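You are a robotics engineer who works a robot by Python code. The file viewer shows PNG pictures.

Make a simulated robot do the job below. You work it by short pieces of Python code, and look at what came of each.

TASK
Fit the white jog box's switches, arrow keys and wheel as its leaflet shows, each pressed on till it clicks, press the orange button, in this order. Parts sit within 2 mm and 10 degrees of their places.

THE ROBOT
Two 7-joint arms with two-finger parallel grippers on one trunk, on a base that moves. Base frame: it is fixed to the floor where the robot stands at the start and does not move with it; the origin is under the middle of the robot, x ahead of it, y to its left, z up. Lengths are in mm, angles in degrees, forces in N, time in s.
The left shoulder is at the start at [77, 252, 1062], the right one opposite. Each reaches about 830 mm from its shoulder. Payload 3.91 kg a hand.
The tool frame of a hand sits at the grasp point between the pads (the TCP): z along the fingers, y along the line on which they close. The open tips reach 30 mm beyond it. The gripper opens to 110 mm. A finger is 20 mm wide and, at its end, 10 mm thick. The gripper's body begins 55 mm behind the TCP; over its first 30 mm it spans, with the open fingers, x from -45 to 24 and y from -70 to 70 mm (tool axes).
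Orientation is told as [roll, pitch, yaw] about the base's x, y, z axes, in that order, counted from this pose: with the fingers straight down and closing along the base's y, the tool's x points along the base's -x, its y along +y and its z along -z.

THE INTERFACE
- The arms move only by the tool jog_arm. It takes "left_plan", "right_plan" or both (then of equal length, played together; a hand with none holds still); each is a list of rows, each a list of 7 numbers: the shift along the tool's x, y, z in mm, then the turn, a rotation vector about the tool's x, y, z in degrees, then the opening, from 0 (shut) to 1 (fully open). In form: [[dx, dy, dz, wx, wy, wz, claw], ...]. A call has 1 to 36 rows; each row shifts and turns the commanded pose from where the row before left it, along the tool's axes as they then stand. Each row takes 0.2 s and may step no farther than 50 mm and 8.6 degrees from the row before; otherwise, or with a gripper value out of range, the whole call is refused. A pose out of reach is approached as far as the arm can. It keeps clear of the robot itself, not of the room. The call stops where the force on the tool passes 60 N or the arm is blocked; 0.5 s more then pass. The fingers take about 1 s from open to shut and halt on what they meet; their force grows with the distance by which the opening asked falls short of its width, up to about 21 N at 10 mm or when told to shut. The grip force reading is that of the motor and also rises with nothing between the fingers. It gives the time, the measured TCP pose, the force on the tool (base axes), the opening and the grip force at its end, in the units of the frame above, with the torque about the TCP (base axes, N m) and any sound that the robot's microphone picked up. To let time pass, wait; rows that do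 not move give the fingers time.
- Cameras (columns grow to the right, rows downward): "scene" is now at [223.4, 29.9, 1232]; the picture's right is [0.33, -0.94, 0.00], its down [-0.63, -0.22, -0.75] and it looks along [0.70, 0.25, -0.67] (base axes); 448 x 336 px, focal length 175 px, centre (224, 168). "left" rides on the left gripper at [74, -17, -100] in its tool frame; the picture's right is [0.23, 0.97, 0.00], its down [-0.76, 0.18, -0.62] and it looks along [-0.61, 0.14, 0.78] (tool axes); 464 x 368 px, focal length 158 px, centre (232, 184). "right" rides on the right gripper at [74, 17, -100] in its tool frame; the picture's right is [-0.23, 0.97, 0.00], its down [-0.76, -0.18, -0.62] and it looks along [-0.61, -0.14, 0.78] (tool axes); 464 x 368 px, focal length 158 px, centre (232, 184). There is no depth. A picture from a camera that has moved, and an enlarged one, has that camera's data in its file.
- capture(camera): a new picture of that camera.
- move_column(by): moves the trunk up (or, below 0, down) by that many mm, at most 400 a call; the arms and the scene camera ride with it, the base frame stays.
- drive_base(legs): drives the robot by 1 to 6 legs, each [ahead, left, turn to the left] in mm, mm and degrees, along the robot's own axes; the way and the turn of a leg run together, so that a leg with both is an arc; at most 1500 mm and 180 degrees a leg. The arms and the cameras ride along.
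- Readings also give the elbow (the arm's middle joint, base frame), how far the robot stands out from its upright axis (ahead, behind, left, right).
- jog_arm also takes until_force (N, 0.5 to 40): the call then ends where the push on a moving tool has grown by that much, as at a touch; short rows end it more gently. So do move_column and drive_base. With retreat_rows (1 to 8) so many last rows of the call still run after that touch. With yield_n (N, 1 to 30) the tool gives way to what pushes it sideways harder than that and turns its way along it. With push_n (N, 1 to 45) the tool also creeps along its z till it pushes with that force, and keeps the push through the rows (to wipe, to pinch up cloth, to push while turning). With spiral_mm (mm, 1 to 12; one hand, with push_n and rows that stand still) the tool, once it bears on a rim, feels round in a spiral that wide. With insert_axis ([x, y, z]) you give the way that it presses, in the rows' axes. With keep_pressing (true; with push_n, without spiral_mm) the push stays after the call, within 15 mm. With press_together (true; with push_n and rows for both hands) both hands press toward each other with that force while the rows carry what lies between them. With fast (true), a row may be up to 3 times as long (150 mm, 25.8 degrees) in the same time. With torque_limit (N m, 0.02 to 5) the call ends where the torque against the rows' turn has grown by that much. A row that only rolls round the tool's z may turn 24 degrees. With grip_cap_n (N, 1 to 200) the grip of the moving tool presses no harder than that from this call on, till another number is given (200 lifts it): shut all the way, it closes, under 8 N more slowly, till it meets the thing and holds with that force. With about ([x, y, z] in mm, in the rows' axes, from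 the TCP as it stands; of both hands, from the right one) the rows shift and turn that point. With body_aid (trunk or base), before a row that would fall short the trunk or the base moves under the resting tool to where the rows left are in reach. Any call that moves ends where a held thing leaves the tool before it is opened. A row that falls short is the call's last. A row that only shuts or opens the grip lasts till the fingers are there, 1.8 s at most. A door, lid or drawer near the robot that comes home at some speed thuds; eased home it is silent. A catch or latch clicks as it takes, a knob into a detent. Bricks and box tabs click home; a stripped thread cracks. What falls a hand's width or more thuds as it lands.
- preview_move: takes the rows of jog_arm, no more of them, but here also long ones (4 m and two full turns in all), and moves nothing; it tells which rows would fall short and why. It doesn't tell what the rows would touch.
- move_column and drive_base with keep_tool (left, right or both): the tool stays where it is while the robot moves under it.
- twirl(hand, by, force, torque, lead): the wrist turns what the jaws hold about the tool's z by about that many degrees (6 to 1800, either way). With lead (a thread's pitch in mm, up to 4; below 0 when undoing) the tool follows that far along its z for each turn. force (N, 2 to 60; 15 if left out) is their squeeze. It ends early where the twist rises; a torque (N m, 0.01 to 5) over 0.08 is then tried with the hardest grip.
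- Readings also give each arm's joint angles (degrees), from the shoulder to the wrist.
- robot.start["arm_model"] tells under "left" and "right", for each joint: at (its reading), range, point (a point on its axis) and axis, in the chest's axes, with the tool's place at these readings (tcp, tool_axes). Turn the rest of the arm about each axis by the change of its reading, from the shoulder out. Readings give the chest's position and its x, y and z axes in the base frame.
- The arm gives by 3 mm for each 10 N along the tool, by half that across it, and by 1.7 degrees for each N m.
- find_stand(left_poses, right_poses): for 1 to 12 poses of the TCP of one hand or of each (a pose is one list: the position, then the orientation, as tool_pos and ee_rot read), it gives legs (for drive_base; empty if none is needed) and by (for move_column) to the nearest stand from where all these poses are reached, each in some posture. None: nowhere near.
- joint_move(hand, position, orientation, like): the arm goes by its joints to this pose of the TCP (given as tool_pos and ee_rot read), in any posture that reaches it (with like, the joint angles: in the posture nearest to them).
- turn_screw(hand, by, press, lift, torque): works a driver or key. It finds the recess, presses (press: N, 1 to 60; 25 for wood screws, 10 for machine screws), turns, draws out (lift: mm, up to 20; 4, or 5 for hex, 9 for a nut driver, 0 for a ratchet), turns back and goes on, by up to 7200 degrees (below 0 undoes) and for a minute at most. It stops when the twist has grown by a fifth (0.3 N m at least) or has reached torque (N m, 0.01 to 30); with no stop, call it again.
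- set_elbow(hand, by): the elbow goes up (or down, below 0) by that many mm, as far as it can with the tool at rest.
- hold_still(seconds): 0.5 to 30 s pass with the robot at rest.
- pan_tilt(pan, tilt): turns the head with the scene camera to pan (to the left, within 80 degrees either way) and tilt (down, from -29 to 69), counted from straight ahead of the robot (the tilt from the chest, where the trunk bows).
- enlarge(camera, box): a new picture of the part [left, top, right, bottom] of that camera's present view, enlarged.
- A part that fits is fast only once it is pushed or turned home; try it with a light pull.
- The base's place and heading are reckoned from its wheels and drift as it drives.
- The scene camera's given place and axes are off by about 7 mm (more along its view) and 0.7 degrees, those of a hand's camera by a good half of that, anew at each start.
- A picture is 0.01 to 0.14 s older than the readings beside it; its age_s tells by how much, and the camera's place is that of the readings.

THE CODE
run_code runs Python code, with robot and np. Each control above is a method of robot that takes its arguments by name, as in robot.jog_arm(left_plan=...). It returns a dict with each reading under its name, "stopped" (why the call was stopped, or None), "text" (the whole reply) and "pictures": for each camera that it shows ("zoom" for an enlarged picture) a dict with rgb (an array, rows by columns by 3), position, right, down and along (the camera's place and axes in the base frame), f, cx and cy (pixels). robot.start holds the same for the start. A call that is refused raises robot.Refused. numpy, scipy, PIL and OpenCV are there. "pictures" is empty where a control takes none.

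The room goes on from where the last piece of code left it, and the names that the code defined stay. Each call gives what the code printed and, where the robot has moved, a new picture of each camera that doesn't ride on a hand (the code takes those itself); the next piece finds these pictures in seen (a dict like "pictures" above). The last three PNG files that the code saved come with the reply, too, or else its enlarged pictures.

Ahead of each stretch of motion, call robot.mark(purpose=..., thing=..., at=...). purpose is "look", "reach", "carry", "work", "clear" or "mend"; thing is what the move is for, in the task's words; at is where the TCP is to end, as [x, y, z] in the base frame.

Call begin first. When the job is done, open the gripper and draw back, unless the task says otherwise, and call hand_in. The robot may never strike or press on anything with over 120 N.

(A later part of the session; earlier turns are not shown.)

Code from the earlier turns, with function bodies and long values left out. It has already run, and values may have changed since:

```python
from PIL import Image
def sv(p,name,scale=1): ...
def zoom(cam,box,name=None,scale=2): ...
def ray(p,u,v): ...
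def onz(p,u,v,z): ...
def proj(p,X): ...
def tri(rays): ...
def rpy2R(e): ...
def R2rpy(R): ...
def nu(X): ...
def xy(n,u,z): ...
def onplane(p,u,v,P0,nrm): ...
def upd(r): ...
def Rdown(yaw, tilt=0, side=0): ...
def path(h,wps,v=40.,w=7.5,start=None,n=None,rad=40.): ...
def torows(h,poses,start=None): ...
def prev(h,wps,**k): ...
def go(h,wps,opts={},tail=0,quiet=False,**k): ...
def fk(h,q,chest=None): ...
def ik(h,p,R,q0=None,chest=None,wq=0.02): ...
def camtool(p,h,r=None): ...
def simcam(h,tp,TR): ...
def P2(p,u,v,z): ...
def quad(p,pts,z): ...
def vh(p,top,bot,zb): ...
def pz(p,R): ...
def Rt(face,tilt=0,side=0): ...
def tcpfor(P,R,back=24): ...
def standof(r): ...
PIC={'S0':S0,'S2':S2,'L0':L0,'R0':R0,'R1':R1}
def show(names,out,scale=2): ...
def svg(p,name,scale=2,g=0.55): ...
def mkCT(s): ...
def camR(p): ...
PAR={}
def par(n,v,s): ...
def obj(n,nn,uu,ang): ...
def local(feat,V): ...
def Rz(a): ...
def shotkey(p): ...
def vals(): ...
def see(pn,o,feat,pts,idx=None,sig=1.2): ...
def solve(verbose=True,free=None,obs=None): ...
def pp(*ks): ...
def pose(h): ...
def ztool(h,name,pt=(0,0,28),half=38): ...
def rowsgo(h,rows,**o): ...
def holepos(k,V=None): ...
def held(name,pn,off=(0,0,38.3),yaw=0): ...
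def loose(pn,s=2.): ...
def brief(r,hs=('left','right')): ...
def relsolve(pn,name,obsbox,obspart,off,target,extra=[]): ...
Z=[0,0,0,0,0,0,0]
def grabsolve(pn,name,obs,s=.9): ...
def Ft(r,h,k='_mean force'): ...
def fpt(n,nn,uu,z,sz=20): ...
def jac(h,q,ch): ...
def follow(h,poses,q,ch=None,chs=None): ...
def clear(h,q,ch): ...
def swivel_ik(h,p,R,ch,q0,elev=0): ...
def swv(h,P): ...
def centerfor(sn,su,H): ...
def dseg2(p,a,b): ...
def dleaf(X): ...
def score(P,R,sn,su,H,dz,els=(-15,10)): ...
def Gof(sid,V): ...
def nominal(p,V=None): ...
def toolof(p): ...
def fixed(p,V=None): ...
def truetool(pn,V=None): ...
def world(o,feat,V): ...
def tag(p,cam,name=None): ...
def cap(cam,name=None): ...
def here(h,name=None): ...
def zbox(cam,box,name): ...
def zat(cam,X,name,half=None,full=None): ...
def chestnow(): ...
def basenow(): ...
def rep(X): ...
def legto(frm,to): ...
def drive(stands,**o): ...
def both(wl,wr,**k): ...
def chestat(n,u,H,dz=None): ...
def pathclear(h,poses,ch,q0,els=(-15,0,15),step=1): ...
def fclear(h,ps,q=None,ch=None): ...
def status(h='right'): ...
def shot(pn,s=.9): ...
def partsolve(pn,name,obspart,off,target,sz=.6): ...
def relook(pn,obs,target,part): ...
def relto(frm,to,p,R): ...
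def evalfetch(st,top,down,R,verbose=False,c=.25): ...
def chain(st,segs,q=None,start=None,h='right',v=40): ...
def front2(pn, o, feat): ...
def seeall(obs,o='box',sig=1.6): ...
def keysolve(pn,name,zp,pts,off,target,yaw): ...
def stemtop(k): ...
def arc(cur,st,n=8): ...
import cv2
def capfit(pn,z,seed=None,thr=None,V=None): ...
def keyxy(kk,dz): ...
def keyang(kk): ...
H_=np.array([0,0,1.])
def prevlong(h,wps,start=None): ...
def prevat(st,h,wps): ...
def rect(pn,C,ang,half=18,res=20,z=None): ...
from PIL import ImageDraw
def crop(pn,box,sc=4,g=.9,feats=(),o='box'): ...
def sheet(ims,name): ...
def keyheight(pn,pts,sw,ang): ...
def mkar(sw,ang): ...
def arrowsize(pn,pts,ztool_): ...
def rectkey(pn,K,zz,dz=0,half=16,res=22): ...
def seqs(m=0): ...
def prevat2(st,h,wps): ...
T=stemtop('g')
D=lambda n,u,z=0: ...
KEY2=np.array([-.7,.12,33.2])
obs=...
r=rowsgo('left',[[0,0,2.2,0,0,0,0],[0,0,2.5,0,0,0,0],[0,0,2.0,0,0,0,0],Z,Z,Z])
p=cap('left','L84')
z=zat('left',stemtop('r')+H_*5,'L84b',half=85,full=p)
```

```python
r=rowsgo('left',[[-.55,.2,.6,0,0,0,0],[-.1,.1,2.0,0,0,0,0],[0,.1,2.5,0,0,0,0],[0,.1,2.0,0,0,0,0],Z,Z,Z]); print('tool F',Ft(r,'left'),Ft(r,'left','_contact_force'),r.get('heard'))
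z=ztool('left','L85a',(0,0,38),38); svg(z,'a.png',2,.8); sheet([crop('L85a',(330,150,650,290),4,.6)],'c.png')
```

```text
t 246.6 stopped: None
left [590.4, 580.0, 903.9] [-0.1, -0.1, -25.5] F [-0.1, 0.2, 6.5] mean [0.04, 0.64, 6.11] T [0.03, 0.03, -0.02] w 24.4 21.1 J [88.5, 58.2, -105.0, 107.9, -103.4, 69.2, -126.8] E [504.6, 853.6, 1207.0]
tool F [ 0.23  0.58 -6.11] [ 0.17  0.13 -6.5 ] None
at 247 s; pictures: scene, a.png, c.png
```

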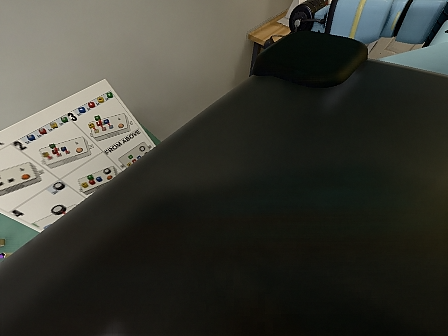

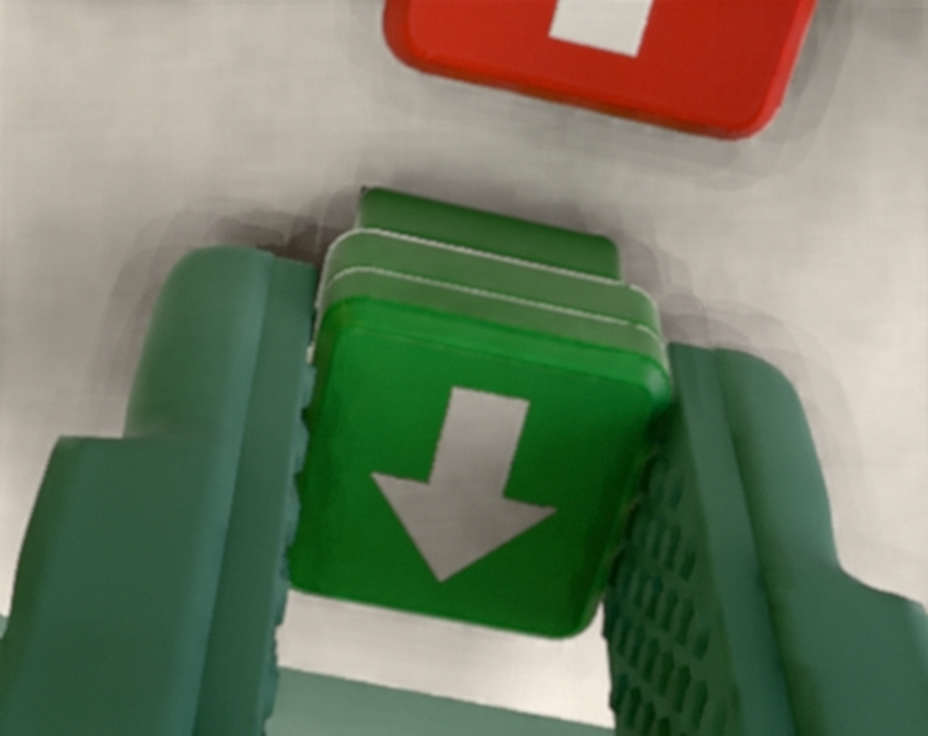

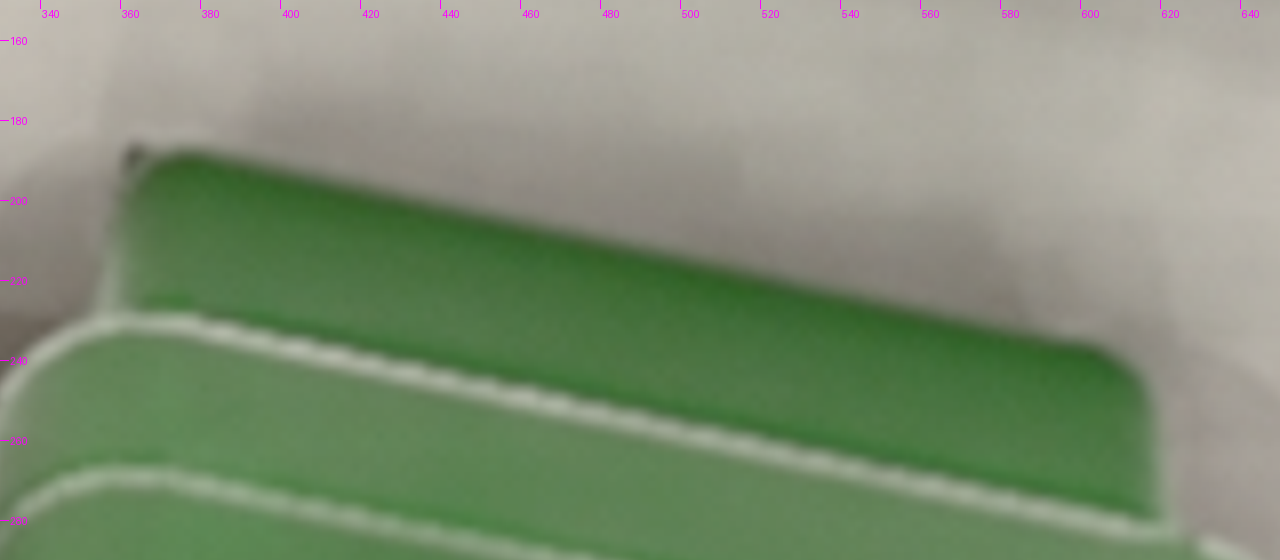

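```python
r=rowsgo('left',[[0.05,0,1.5,0,0,0,0],[.1,.1,1.7,0,0,0,0],[.1,.1,1.6,0,0,0,0],Z,Z,Z]); print('tool F',Ft(r,'left'),Ft(r,'left','_contact_force'),r.get('heard'))
z=ztool('left','L86a',(0,0,38),38); svg(z,'a.png',2,.8); sheet([crop('L86a',(330,150,650,290),4,.6)],'c.png')
```

```text
t 247.9 stopped: None
left [590.4, 579.9, 903.8] [-0.1, -0.2, -25.5] F [0.2, 1.3, 14.2] mean [-0.36, 0.83, 14.22] T [0.07, -0.01, 0.01] w 24.4 21.0 J [88.4, 58.2, -104.9, 107.9, -103.5, 69.1, -126.9] E [506.0, 856.0, 1209.0]
tool F [  0.63   0.57 -14.22] [  0.33   1.23 -14.2 ] None
at 248 s; pictures: scene, a.png, c.png
```

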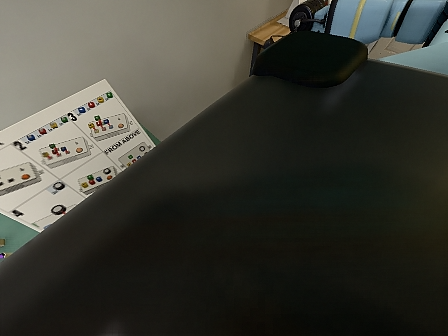

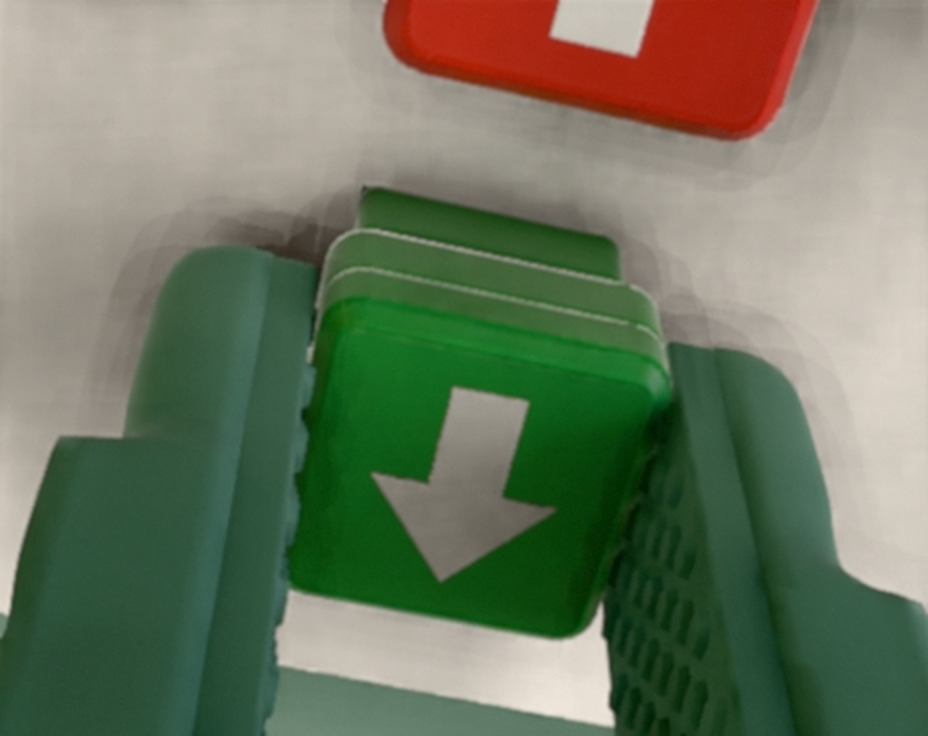

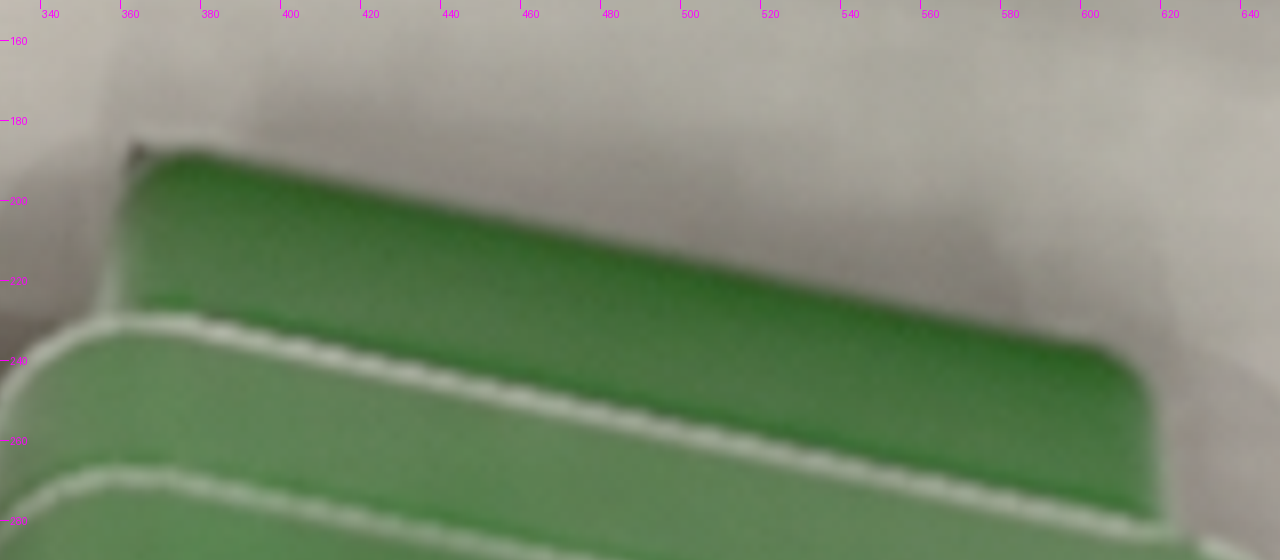

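```python
import linecache
obs=[('L84b','arb',[(89,295),(161,247),(154,368),(224,303),(220,349)]),('L84b','arr',[(497,324),(428,377),(530,404),(443,446),(482,455)]),('L84b','ary',[(820,475),(793,415),(747,508),(723,432),(708,467)]),('L84a','holeg',[(373,169),(616,225)])]
d=relook('L84a',obs,T,KEY2)
p=cap('left','L86'); z=zat('left',stemtop('r')+H_*5,'L86b',half=88,full=p); svg(z,'b.png',2,1.1)
```

```text
res px: [('L84b', 'arb', 1.3), ('L84b', 'arr', 1.1), ('L84b', 'ary', 1.3), ('L84a', 'holeg', 0.8)]
target-part (tool) [-0.08  0.4  -4.93] yaw vs box -0.03519053681608142
at 248 s; pictures: b.png
```

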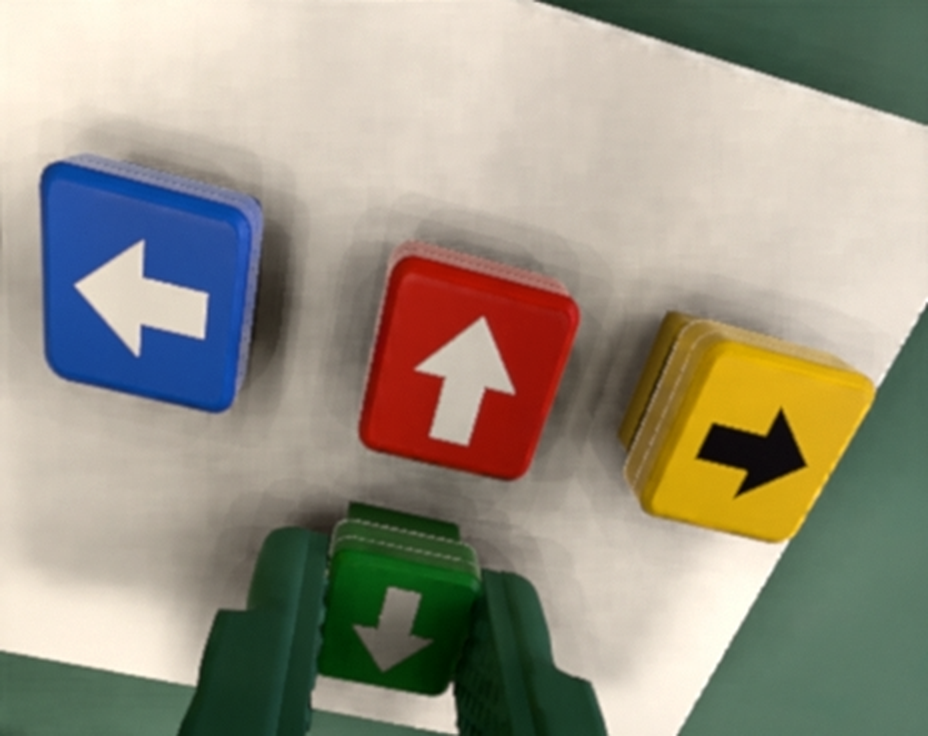

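```python
r=rowsgo('left',[[0,-.05,1.8,0,0,0,0],[0,-.05,1.8,0,0,0,0],[0,-.05,1.8,0,0,0,0],[0,0,1.4,0,0,0,0],Z,Z,Z]); print('tool F',Ft(r,'left'),Ft(r,'left','_contact_force'),r.get('heard'))
z=ztool('left','L87a',(0,0,38),38); svg(z,'a.png',2,.8); sheet([crop('L87a',(330,150,650,290),4,.6)],'c.png')
```

```text
t 249.4 stopped: None
left [590.6, 578.0, 897.7] [-0.1, -0.2, -25.5] F [-1.5, 2.0, 16.4] mean [-1.43, 2.55, 15.66] T [0.06, 0.05, 0.01] w 24.4 20.7 J [87.7, 57.7, -105.0, 107.1, -103.9, 68.5, -126.9] E [506.4, 849.3, 1208.2]
tool F [  2.33   1.66 -15.67] [  2.16   1.13 -16.41] None
at 249 s; pictures: scene, a.png, c.png
```

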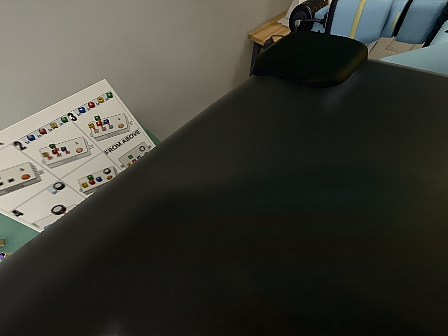

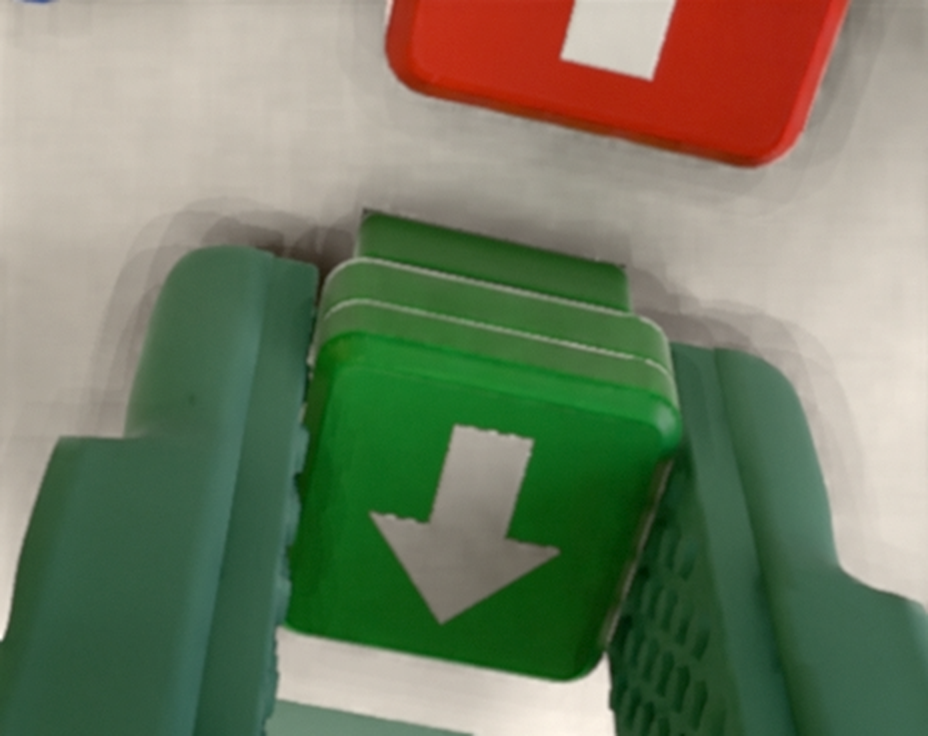

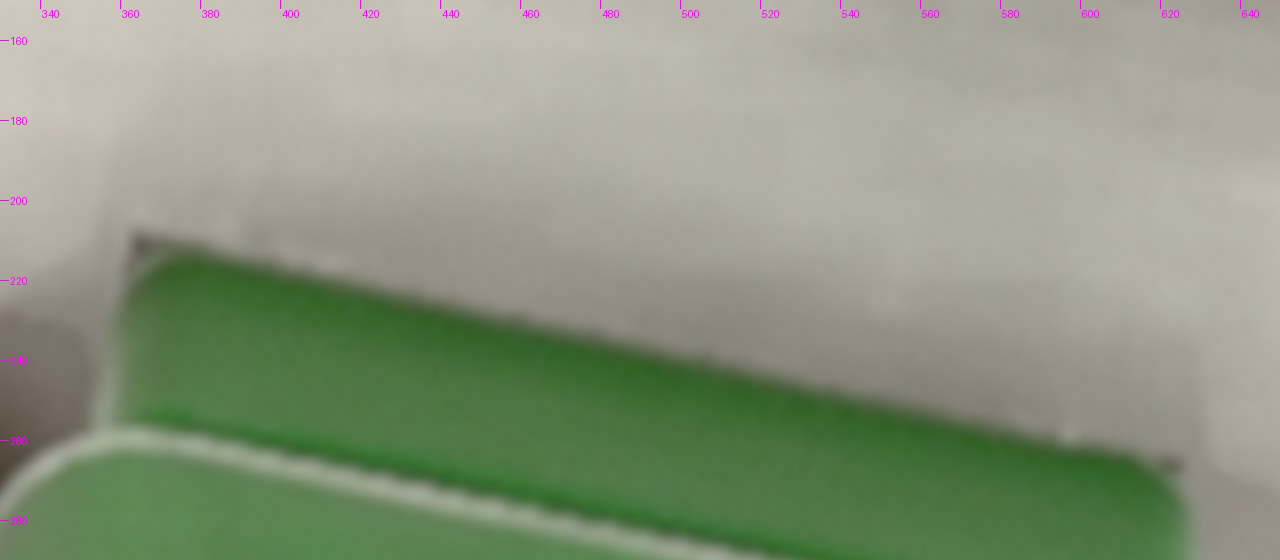

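```python
r=rowsgo('left',[[.1,.1,-2.5,0,0,0,0],[0,0,-2.3,0,0,0,0],[0,0,0,0,0,0,.32]]); print('tool F',Ft(r,'left','_contact_force'),r.get('heard'))
p=cap('left','L88')
z=ztool('left','L88a',(0,0,38),38); svg(z,'a.png',2,.8); sheet([crop('L88a',(330,170,650,310),4,.6)],'c.png')
z=zat('left',stemtop('r')+H_*5,'L88b',half=90,full=p); svg(z,'b.png',2,1.1)
```

```text
t 250.6 stopped: None
left [590.2, 579.0, 895.8] [-0.1, -0.3, -25.6] F [0.5, -0.7, -0.5] mean None T [-0.04, -0.01, 0.0] w 35.4 0.0 J [87.5, 58.0, -105.1, 107.5, -104.3, 68.2, -126.7] E [504.9, 852.2, 1207.7]
tool F [-0.75 -0.41  0.5 ] None
at 251 s; pictures: scene, a.png, c.png, b.png
```

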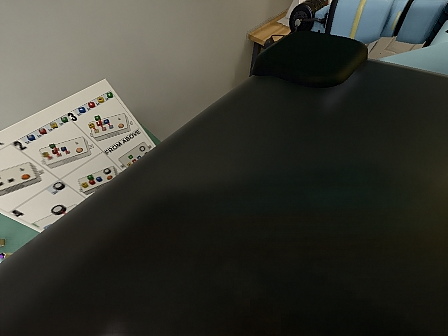

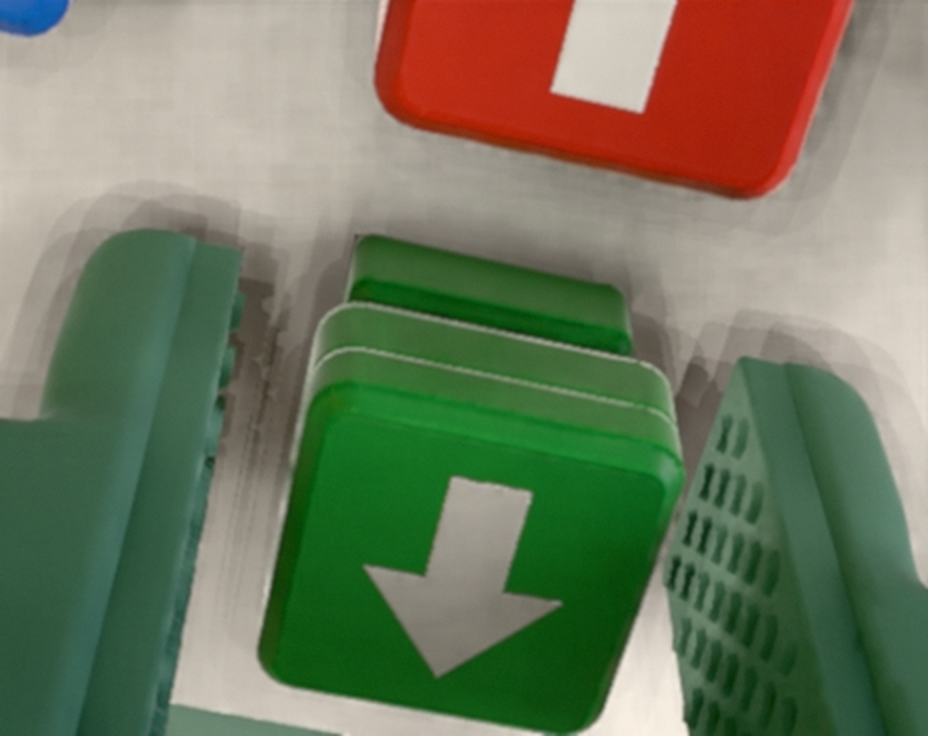

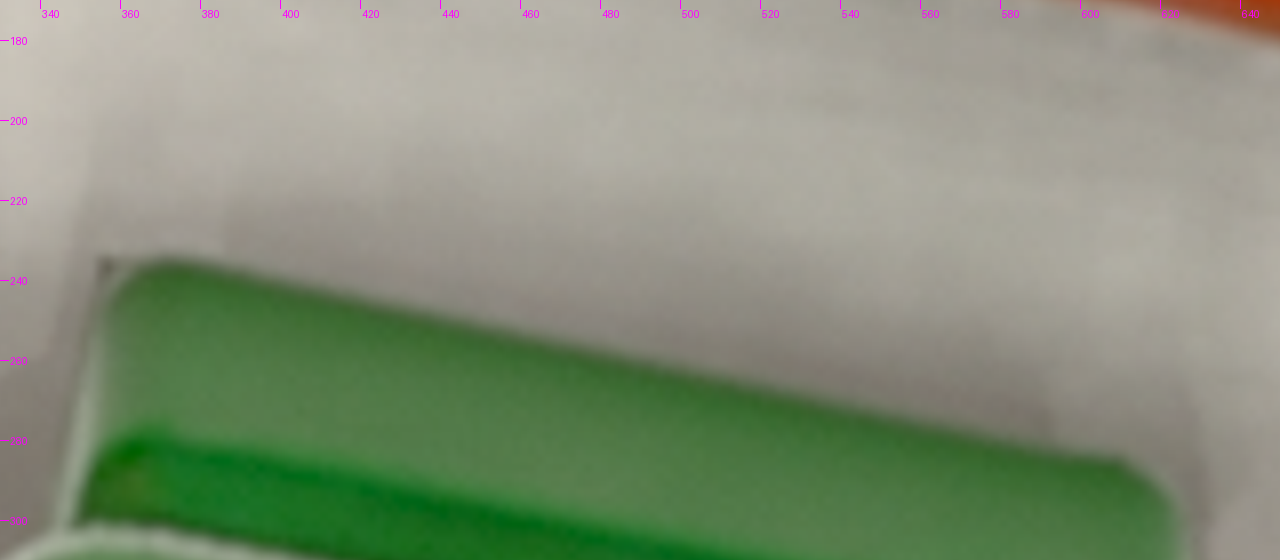

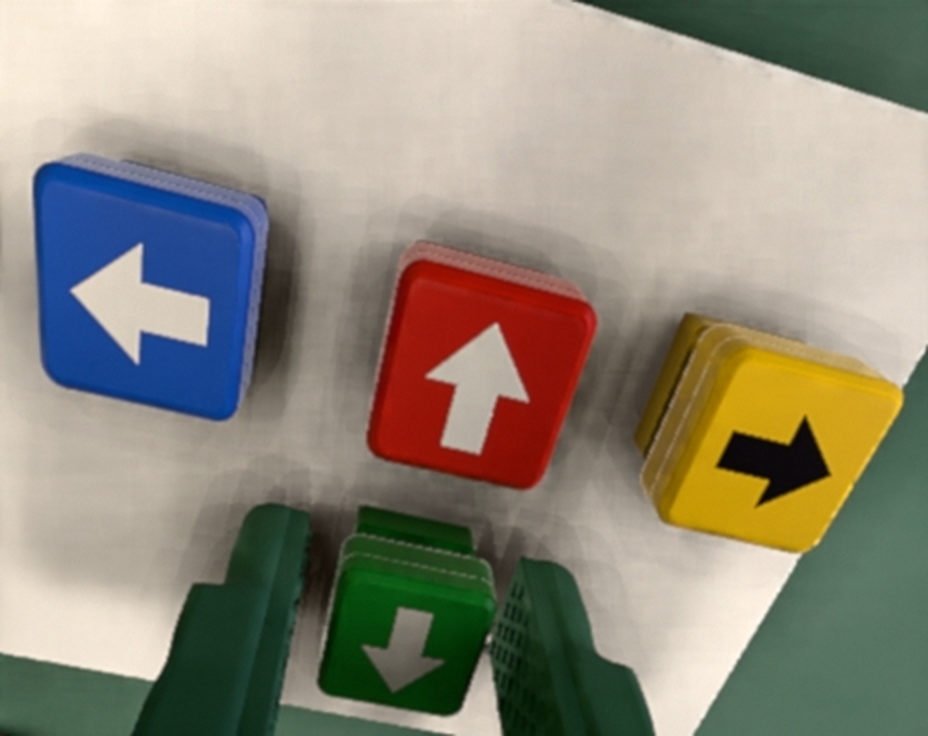

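```python
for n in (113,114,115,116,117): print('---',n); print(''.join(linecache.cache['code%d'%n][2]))
M=np.concatenate([np.concatenate([(PIC[a]['rgb']/255.)**.7*255 for a in row],1) for row in (['R26a','R27a','R28a'],['R29a','R30a','R31a'])],0); Image.fromarray(M.astype(np.uint8)).save('a.png')
for a in ['R26a','R27a','R28a','R29a','R30a','R31a']: print(a,nu(toolof(PIC[a])[0]).round(1))
```

```text
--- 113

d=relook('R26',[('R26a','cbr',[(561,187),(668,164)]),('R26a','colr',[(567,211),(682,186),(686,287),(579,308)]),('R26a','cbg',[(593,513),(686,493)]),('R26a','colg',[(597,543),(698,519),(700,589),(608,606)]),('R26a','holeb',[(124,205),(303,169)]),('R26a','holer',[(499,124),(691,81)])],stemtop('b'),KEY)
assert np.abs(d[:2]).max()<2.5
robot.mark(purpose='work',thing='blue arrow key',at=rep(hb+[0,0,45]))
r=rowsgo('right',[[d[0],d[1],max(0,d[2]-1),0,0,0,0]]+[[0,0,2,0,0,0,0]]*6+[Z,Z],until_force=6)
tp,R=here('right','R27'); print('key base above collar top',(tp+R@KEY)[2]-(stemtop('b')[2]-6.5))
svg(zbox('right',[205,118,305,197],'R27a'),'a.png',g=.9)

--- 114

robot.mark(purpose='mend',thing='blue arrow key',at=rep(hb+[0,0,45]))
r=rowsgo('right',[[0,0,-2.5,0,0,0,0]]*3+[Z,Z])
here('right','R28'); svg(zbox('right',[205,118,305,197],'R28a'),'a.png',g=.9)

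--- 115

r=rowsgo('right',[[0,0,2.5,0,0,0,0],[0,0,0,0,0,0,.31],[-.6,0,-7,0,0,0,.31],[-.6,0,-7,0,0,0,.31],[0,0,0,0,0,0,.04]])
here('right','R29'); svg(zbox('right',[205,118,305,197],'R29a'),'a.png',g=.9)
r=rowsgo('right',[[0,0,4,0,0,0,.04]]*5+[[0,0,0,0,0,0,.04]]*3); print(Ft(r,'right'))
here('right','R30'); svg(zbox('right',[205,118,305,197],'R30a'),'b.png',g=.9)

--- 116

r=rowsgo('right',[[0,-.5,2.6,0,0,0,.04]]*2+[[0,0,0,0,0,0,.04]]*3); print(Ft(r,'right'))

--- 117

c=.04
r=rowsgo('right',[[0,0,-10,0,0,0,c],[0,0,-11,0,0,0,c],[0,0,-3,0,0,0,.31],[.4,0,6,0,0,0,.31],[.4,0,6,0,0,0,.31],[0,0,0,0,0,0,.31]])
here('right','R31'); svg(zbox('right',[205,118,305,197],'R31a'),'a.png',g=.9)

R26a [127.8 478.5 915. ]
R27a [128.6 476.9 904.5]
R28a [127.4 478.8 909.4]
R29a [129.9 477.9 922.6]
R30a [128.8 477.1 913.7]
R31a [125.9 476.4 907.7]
at 251 s; pictures: a.png
```

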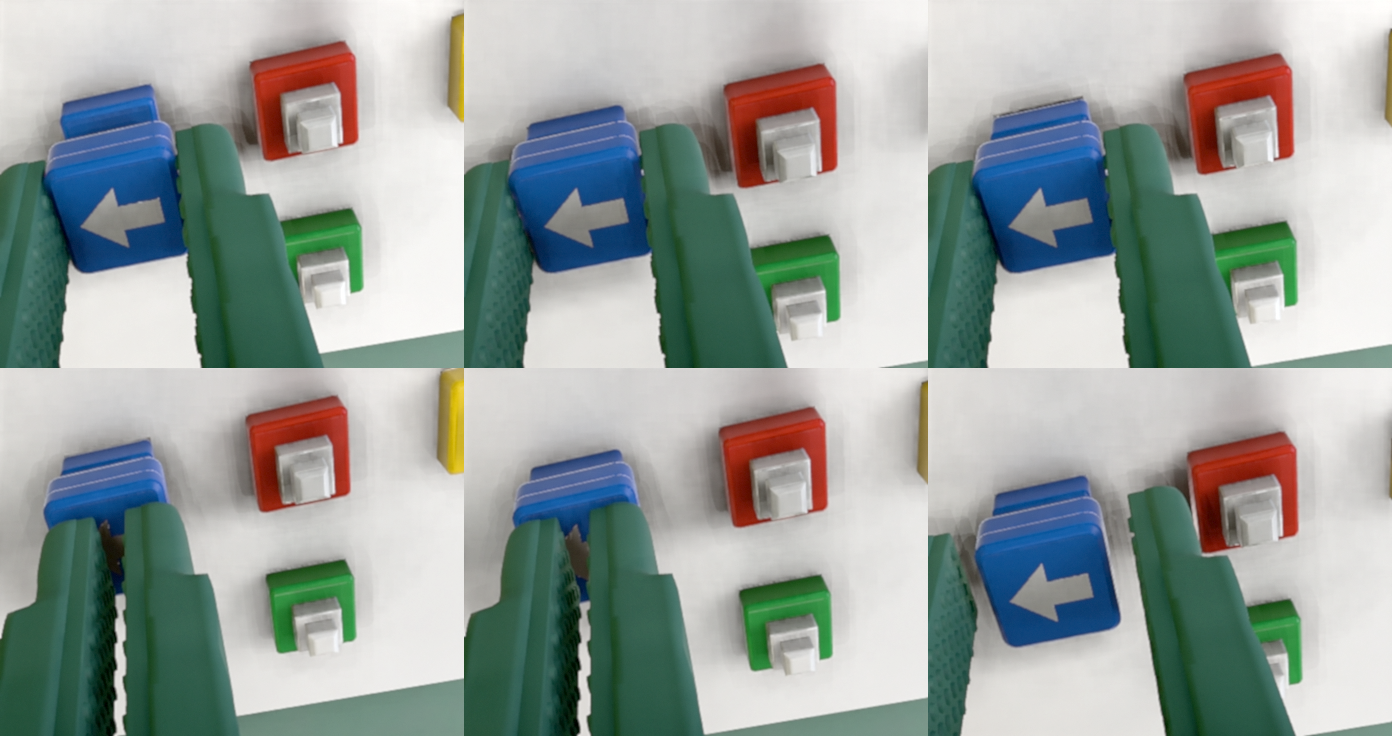

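```python
obs=[('L88b','arb',[(69,290),(143,241),(138,365),(210,299),(207,347)]),('L88b','arr',[(498,321),(425,376),(531,403),(440,446),(480,455)]),('L88b','ary',[(832,475),(806,415),(756,508),(733,432),(717,467)])]
d=relook('L88a',obs,T,np.zeros(3)); up=(T[2]+6.45+30.5+3)-truetool('L88a')[0][2]; print(up)
robot.mark(purpose='mend',thing='green switch',at=rep(T+H_*34))
r=rowsgo('left',[[0,0,-up*.4,0,0,0,.32],[d[0]*.5,d[1]*.5,-up*.6-2,0,0,0,.32],[0,0,0,0,0,0,.04],[d[0]*.5,d[1]*.5,2.5,0,0,0,.04],Z[:6]+[.04]]); print('tool F',Ft(r,'left','_contact_force'),r.get('heard'))
p=cap('left','L89')
z=ztool('left','L89a',(0,0,42),38); svg(z,'a.png',2,.8)
z=zat('left',stemtop('r')+H_*5,'L89b',half=80,full=p); svg(z,'b.png',2,1.1)
```

```text
res px: [('L88b', 'arb', 1.5), ('L88b', 'arr', 1.0), ('L88b', 'ary', 1.6)]
target-part (tool) [-0.34 -0.3  14.84] yaw vs box -0.09272884621530153
25.11691431696147
t 252.6 stopped: None
left [589.8, 578.3, 919.4] [0.0, -0.3, -25.6] F [0.8, 0.3, -0.2] mean None T [0.03, 0.0, -0.03] w 4.7 0.0 J [89.6, 58.8, -103.7, 109.2, -102.5, 71.1, -126.7] E [504.7, 858.5, 1214.1]
tool F [-0.59  0.62  0.2 ] None
at 253 s; pictures: scene, a.png, b.png
```

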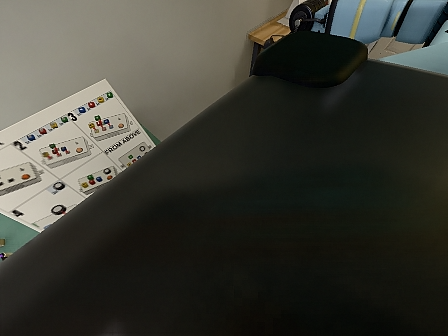

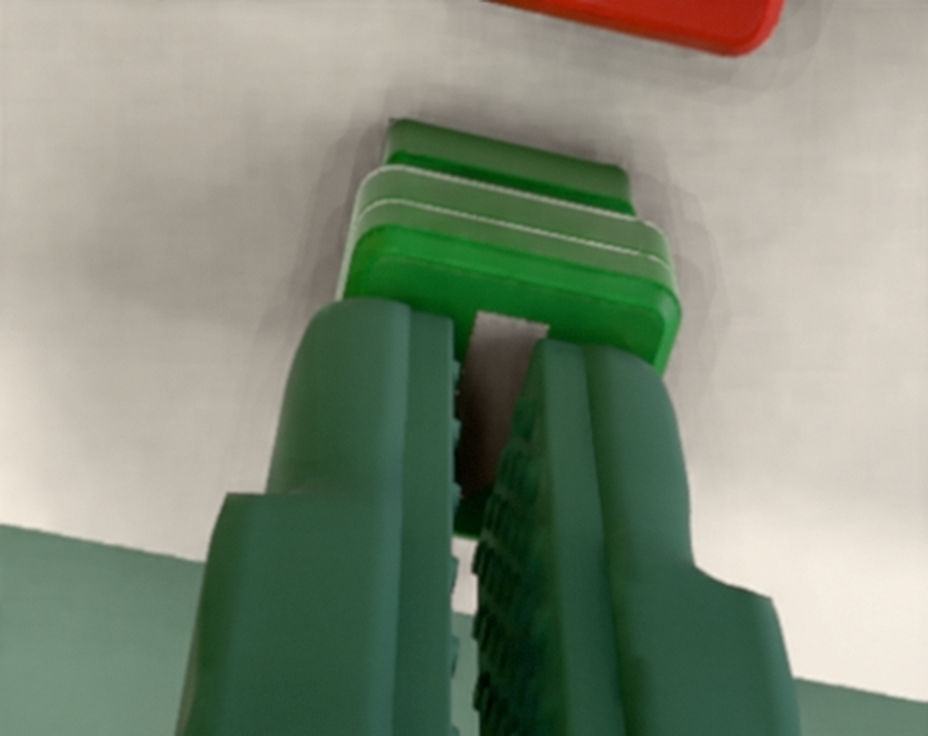

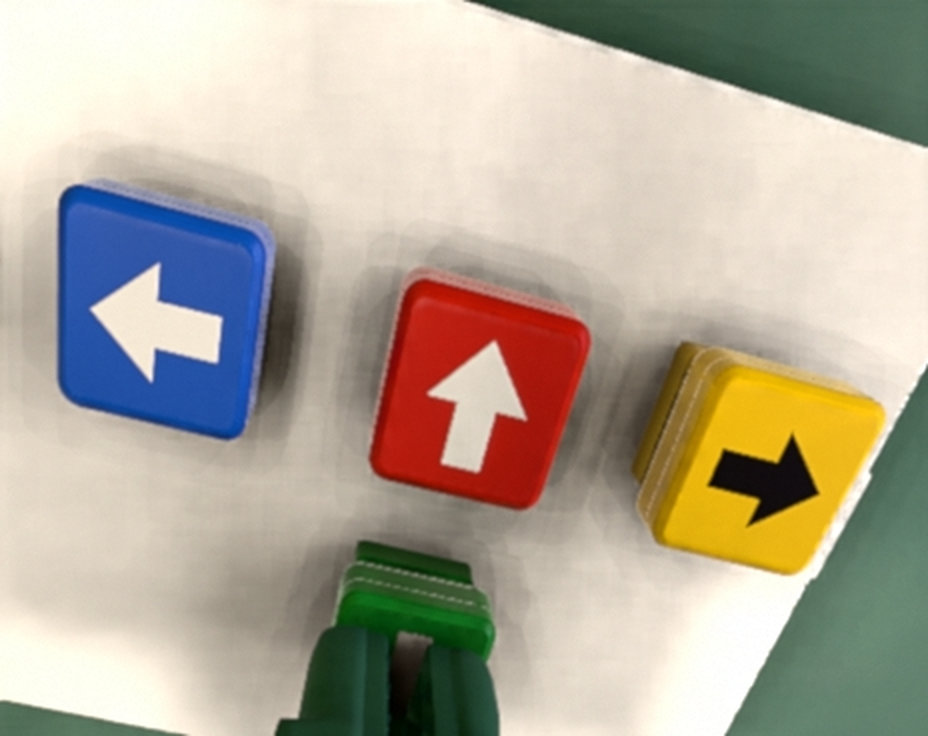

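```python
obs=[('L89b','arb',[(89,310),(160,262),(152,383),(223,318),(219,364)]),('L89b','arr',[(496,339),(427,394),(528,421),(441,463),(480,473)]),('L89b','ary',[(820,492),(793,433),(747,528),(723,449),(708,485)])]
d=relook('L89a',obs,T+H_*6.45,np.array([0,0,30.5]))
c=.04
g=max(d[2],0)
r=rowsgo('left',[[d[0],d[1],g*.5,0,0,0,c],[0,0,g*.5+3.5,0,0,0,c],[.1,.15,4,0,0,0,c],[.15,.2,4,0,0,0,c],[.15,.2,4,0,0,0,c],[.1,.15,3,0,0,0,c]]+[Z[:6]+[c]]*3); print('tool F',Ft(r,'left'),r.get('heard'))
z=ztool('left','L90a',(0,0,42),38); svg(z,'a.png',2,.8); sheet([crop('L90a',(340,120,660,260),4,.6)],'c.png')
```

```text
res px: [('L89b', 'arb', 1.1), ('L89b', 'arr', 1.3), ('L89b', 'ary', 2.2)]
target-part (tool) [1.5  1.3  1.78] yaw vs box -0.22335878775063378
t 254.5 stopped: None
left [590.8, 581.1, 913.7] [0.1, -0.5, -25.5] F [-2.1, 5.0, 33.9] mean [-2.62, 4.76, 33.67] T [0.18, 0.14, -0.04] w 4.7 0.5 J [90.3, 58.7, -105.5, 108.8, -102.8, 69.7, -126.7] E [504.0, 855.3, 1217.4]
tool F [  4.12   3.23 -33.7 ] None
at 255 s; pictures: scene, a.png, c.png
```

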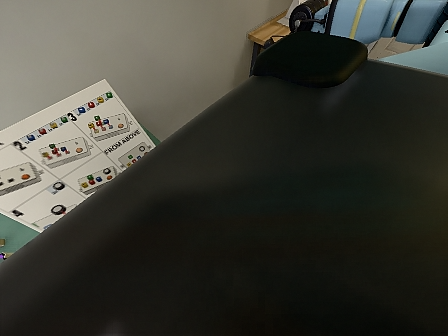

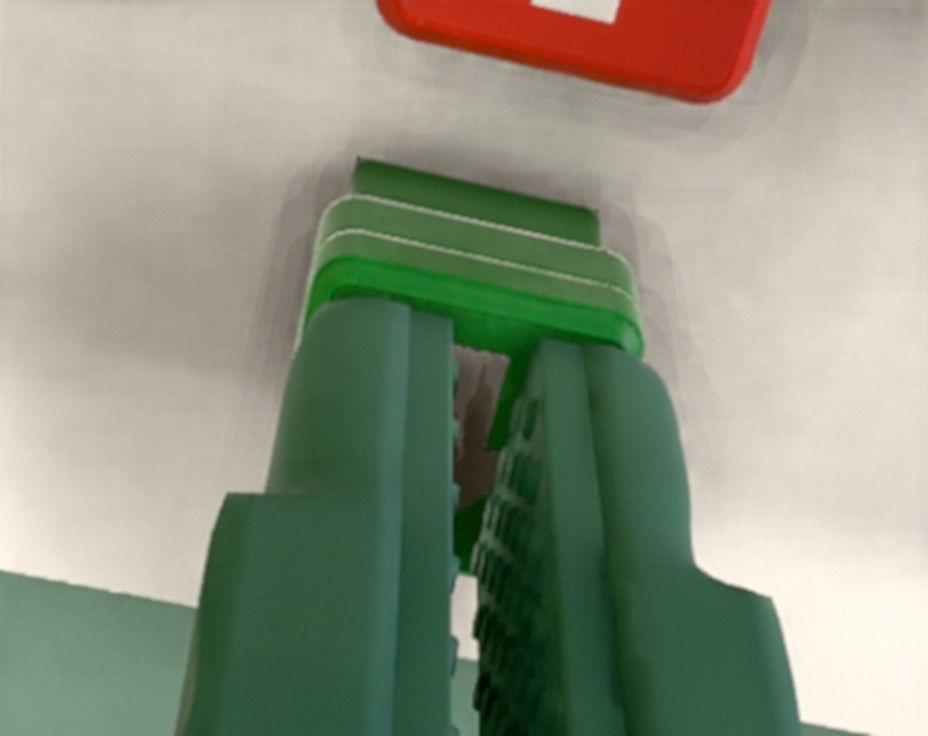

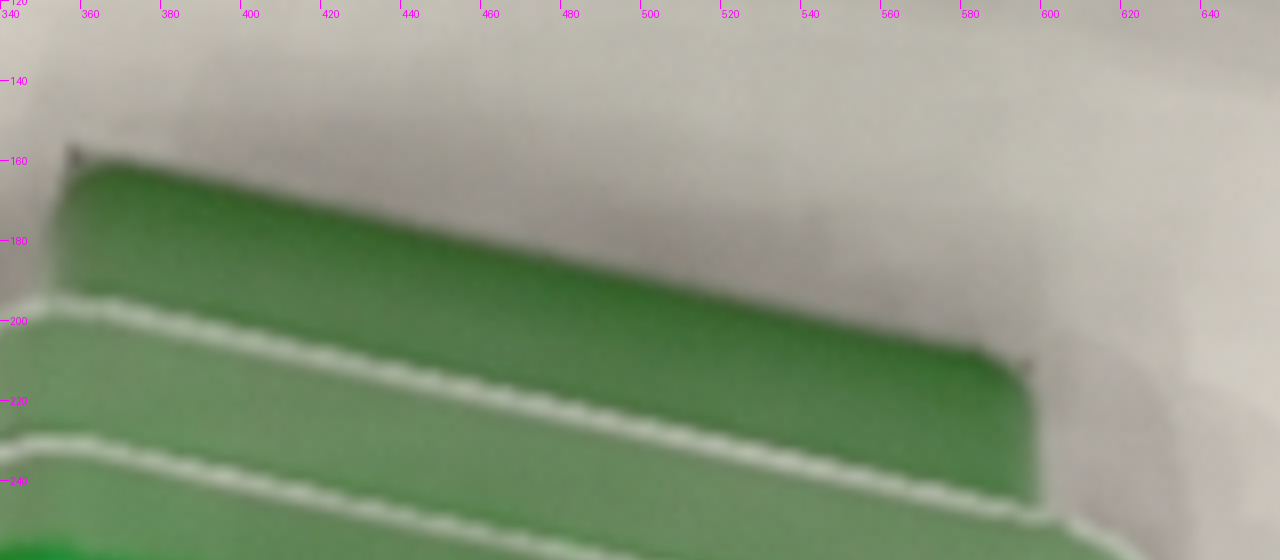

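```python
r=rowsgo('left',[[-.2,-.3,-10,0,0,0,c],[-.2,-.3,-11,0,0,0,c],[0,0,-3,0,0,0,c],Z[:6]+[c]]); print('tool F',Ft(r,'left','_contact_force'),r.get('heard'))
z=ztool('left','L91a',(0,0,42),38); svg(z,'a.png',2,.8); sheet([crop('L91a',(340,90,660,230),4,.6)],'c.png'); print(r['text'])
```

```text
t 256.2 stopped: None
left [589.7, 582.3, 924.8] [0.0, -0.4, -25.5] F [0.1, 0.6, -0.6] mean None T [-0.02, 0.03, 0.01] w 4.7 0.0 J [91.1, 59.6, -104.8, 110.3, -102.1, 71.0, -126.5] E [506.6, 858.8, 1219.8]
tool F [0.17 0.58 0.6 ] None
time: 256.2
left_tool_pos: [589.7, 582.3, 924.8]
left_ee_rot: [0.0, -0.4, -25.5]
left_contact_force: [0.1, 0.6, -0.6]
left_torque: [-0.02, 0.03, 0.01]
left_grip_width: 4.7
left_finger_force: 0.0
left_joint angles: [91.1, 59.6, -104.8, 110.3, -102.1, 71.0, -126.5]
left_elbow: [506.6, 858.8, 1219.8]
right_tool_pos: [88.8, -221.0, 999.6]
right_ee_rot: [0.0, 0.1, -163.7]
right_contact_force: [0.3, -1.3, -0.5]
right_torque: [-0.01, -0.01, 0.02]
right_grip_width: 39.0
right_finger_force: 20.8
right_joint angles: [60.2, 98.3, -67.5, 95.1, -86.0, 73.4, -44.8]
right_elbow: [-158.4, -50.1, 1278.3]
left joints allow a turn about the tool's z of: [40.0, -300.0]
trunk travel left (down, up): [-507.0, 7.0]
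robot x, y, heading: [97.4, 475.1, -25.7]
stands out: [450.0, 280.0, 597.0, 686.0]
chest position: [87.7, 479.1, 1256.5]
chest axes: [[0.8894, -0.4287, -0.1584], [0.4342, 0.9008, 0.0], [0.1427, -0.0688, 0.9874]]
head pan, tilt: [-48.0, 62.0]
at 256 s; pictures: scene, a.png, c.png
```

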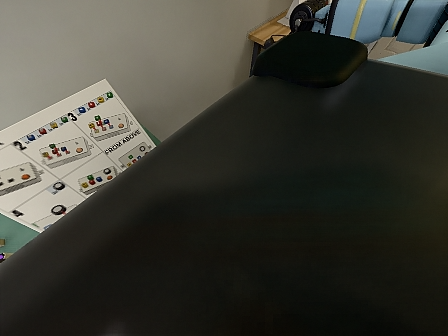

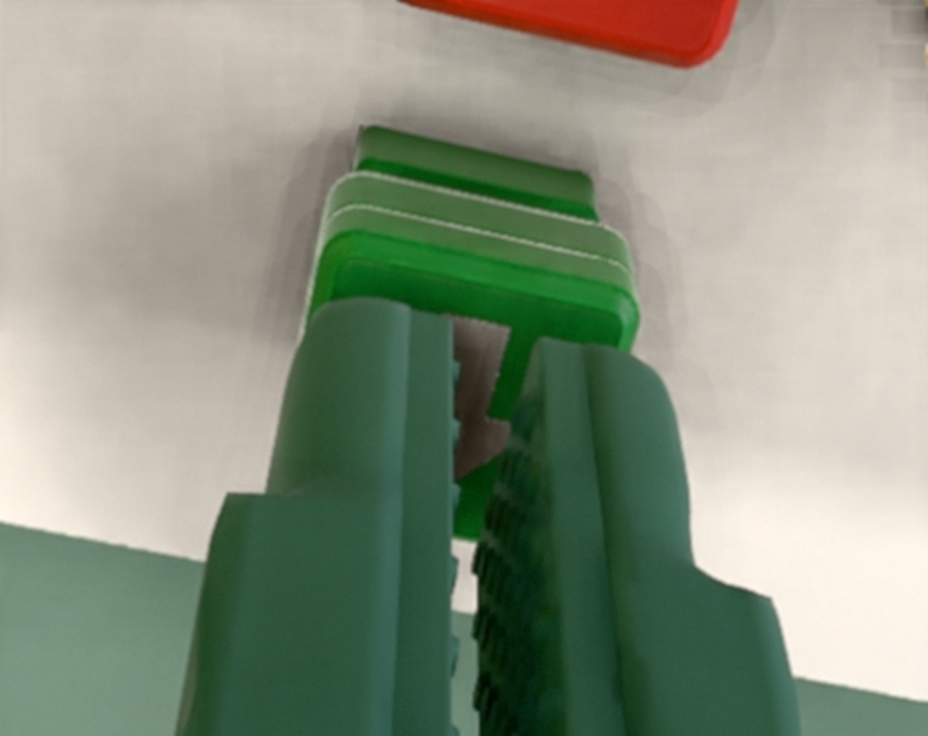

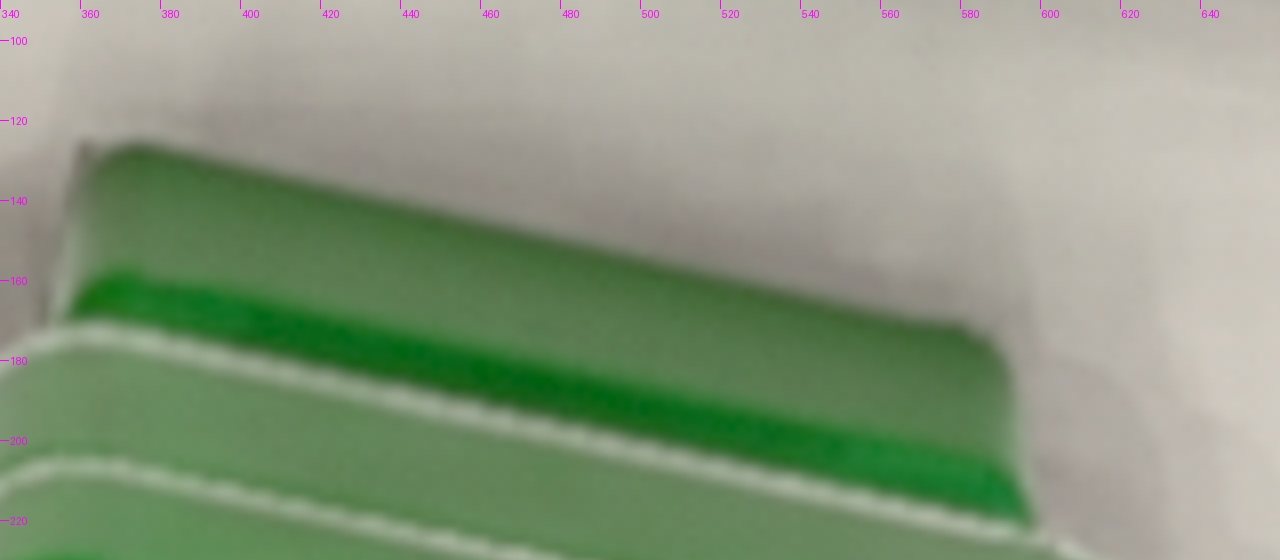

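```python
def edgeview(pn,corner,res=50,g=.6):
    # plate-plane view of the near edge, aligned on the hole's near-left corner as picked in the picture
    tp,R=toolof(PIC[pn]); f=fixed(PIC[pn]); zb=holepos('g')[2]
    C=onz(f,corner[0]/2,corner[1]/2,zb); ex=Rz(PAR['box'][0][2])[:,0]; ey=Rz(PAR['box'][0][2])[:,1]
    a=(np.arange(24*res)+.5)/res-2; b=(np.arange(int(3.6*res))+.5)/res-1.2; A,B=np.meshgrid(a,b)
    X=C+A[...,None]*ey+B[...,None]*ex; D_=X-f['position']; zc=D_@f['along']; u=f['cx']+f['f']*(D_@f['right'])/zc; v=f['cy']+f['f']*(D_@f['down'])/zc
    im=cv2.remap(np.ascontiguousarray(PIC[pn]['rgb']),(u-.5).astype(np.float32),(v-.5).astype(np.float32),cv2.INTER_CUBIC); im=((im/255.)**g*255).astype(np.uint8)
    im[int(1.2*res),::10]=(255,0,255); im[::10,2*res]=(255,0,255); im[::10,int(22.08*res)]=(255,0,255)
    I=Image.fromarray(im); ImageDraw.Draw(I).text((500,5),pn,fill=(255,0,0)); return np.asarray(I)
L=[('L68a',(387,103)),('L69a',(371,120)),('L70a',(363.5,160)),('L85a',(362,186)),('L88a',(355,234)),('L89a',(390,116)),('L91a',(360,125))]
Image.fromarray(np.concatenate([edgeview(*a) for a in L],0)).save('a.png')
L=[('L74a',(361,180)),('L81a',(362,184)),('L86a',(363,186)),('L87a',(363,208)),('L90a',(357,156)),('L84a',(373,168))]
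Image.fromarray(np.concatenate([edgeview(*a) for a in L],0)).save('b.png')
print(robot.capture(camera='left')['text'])
```

```text
taken
at 256 s; pictures: a.png, b.png
```

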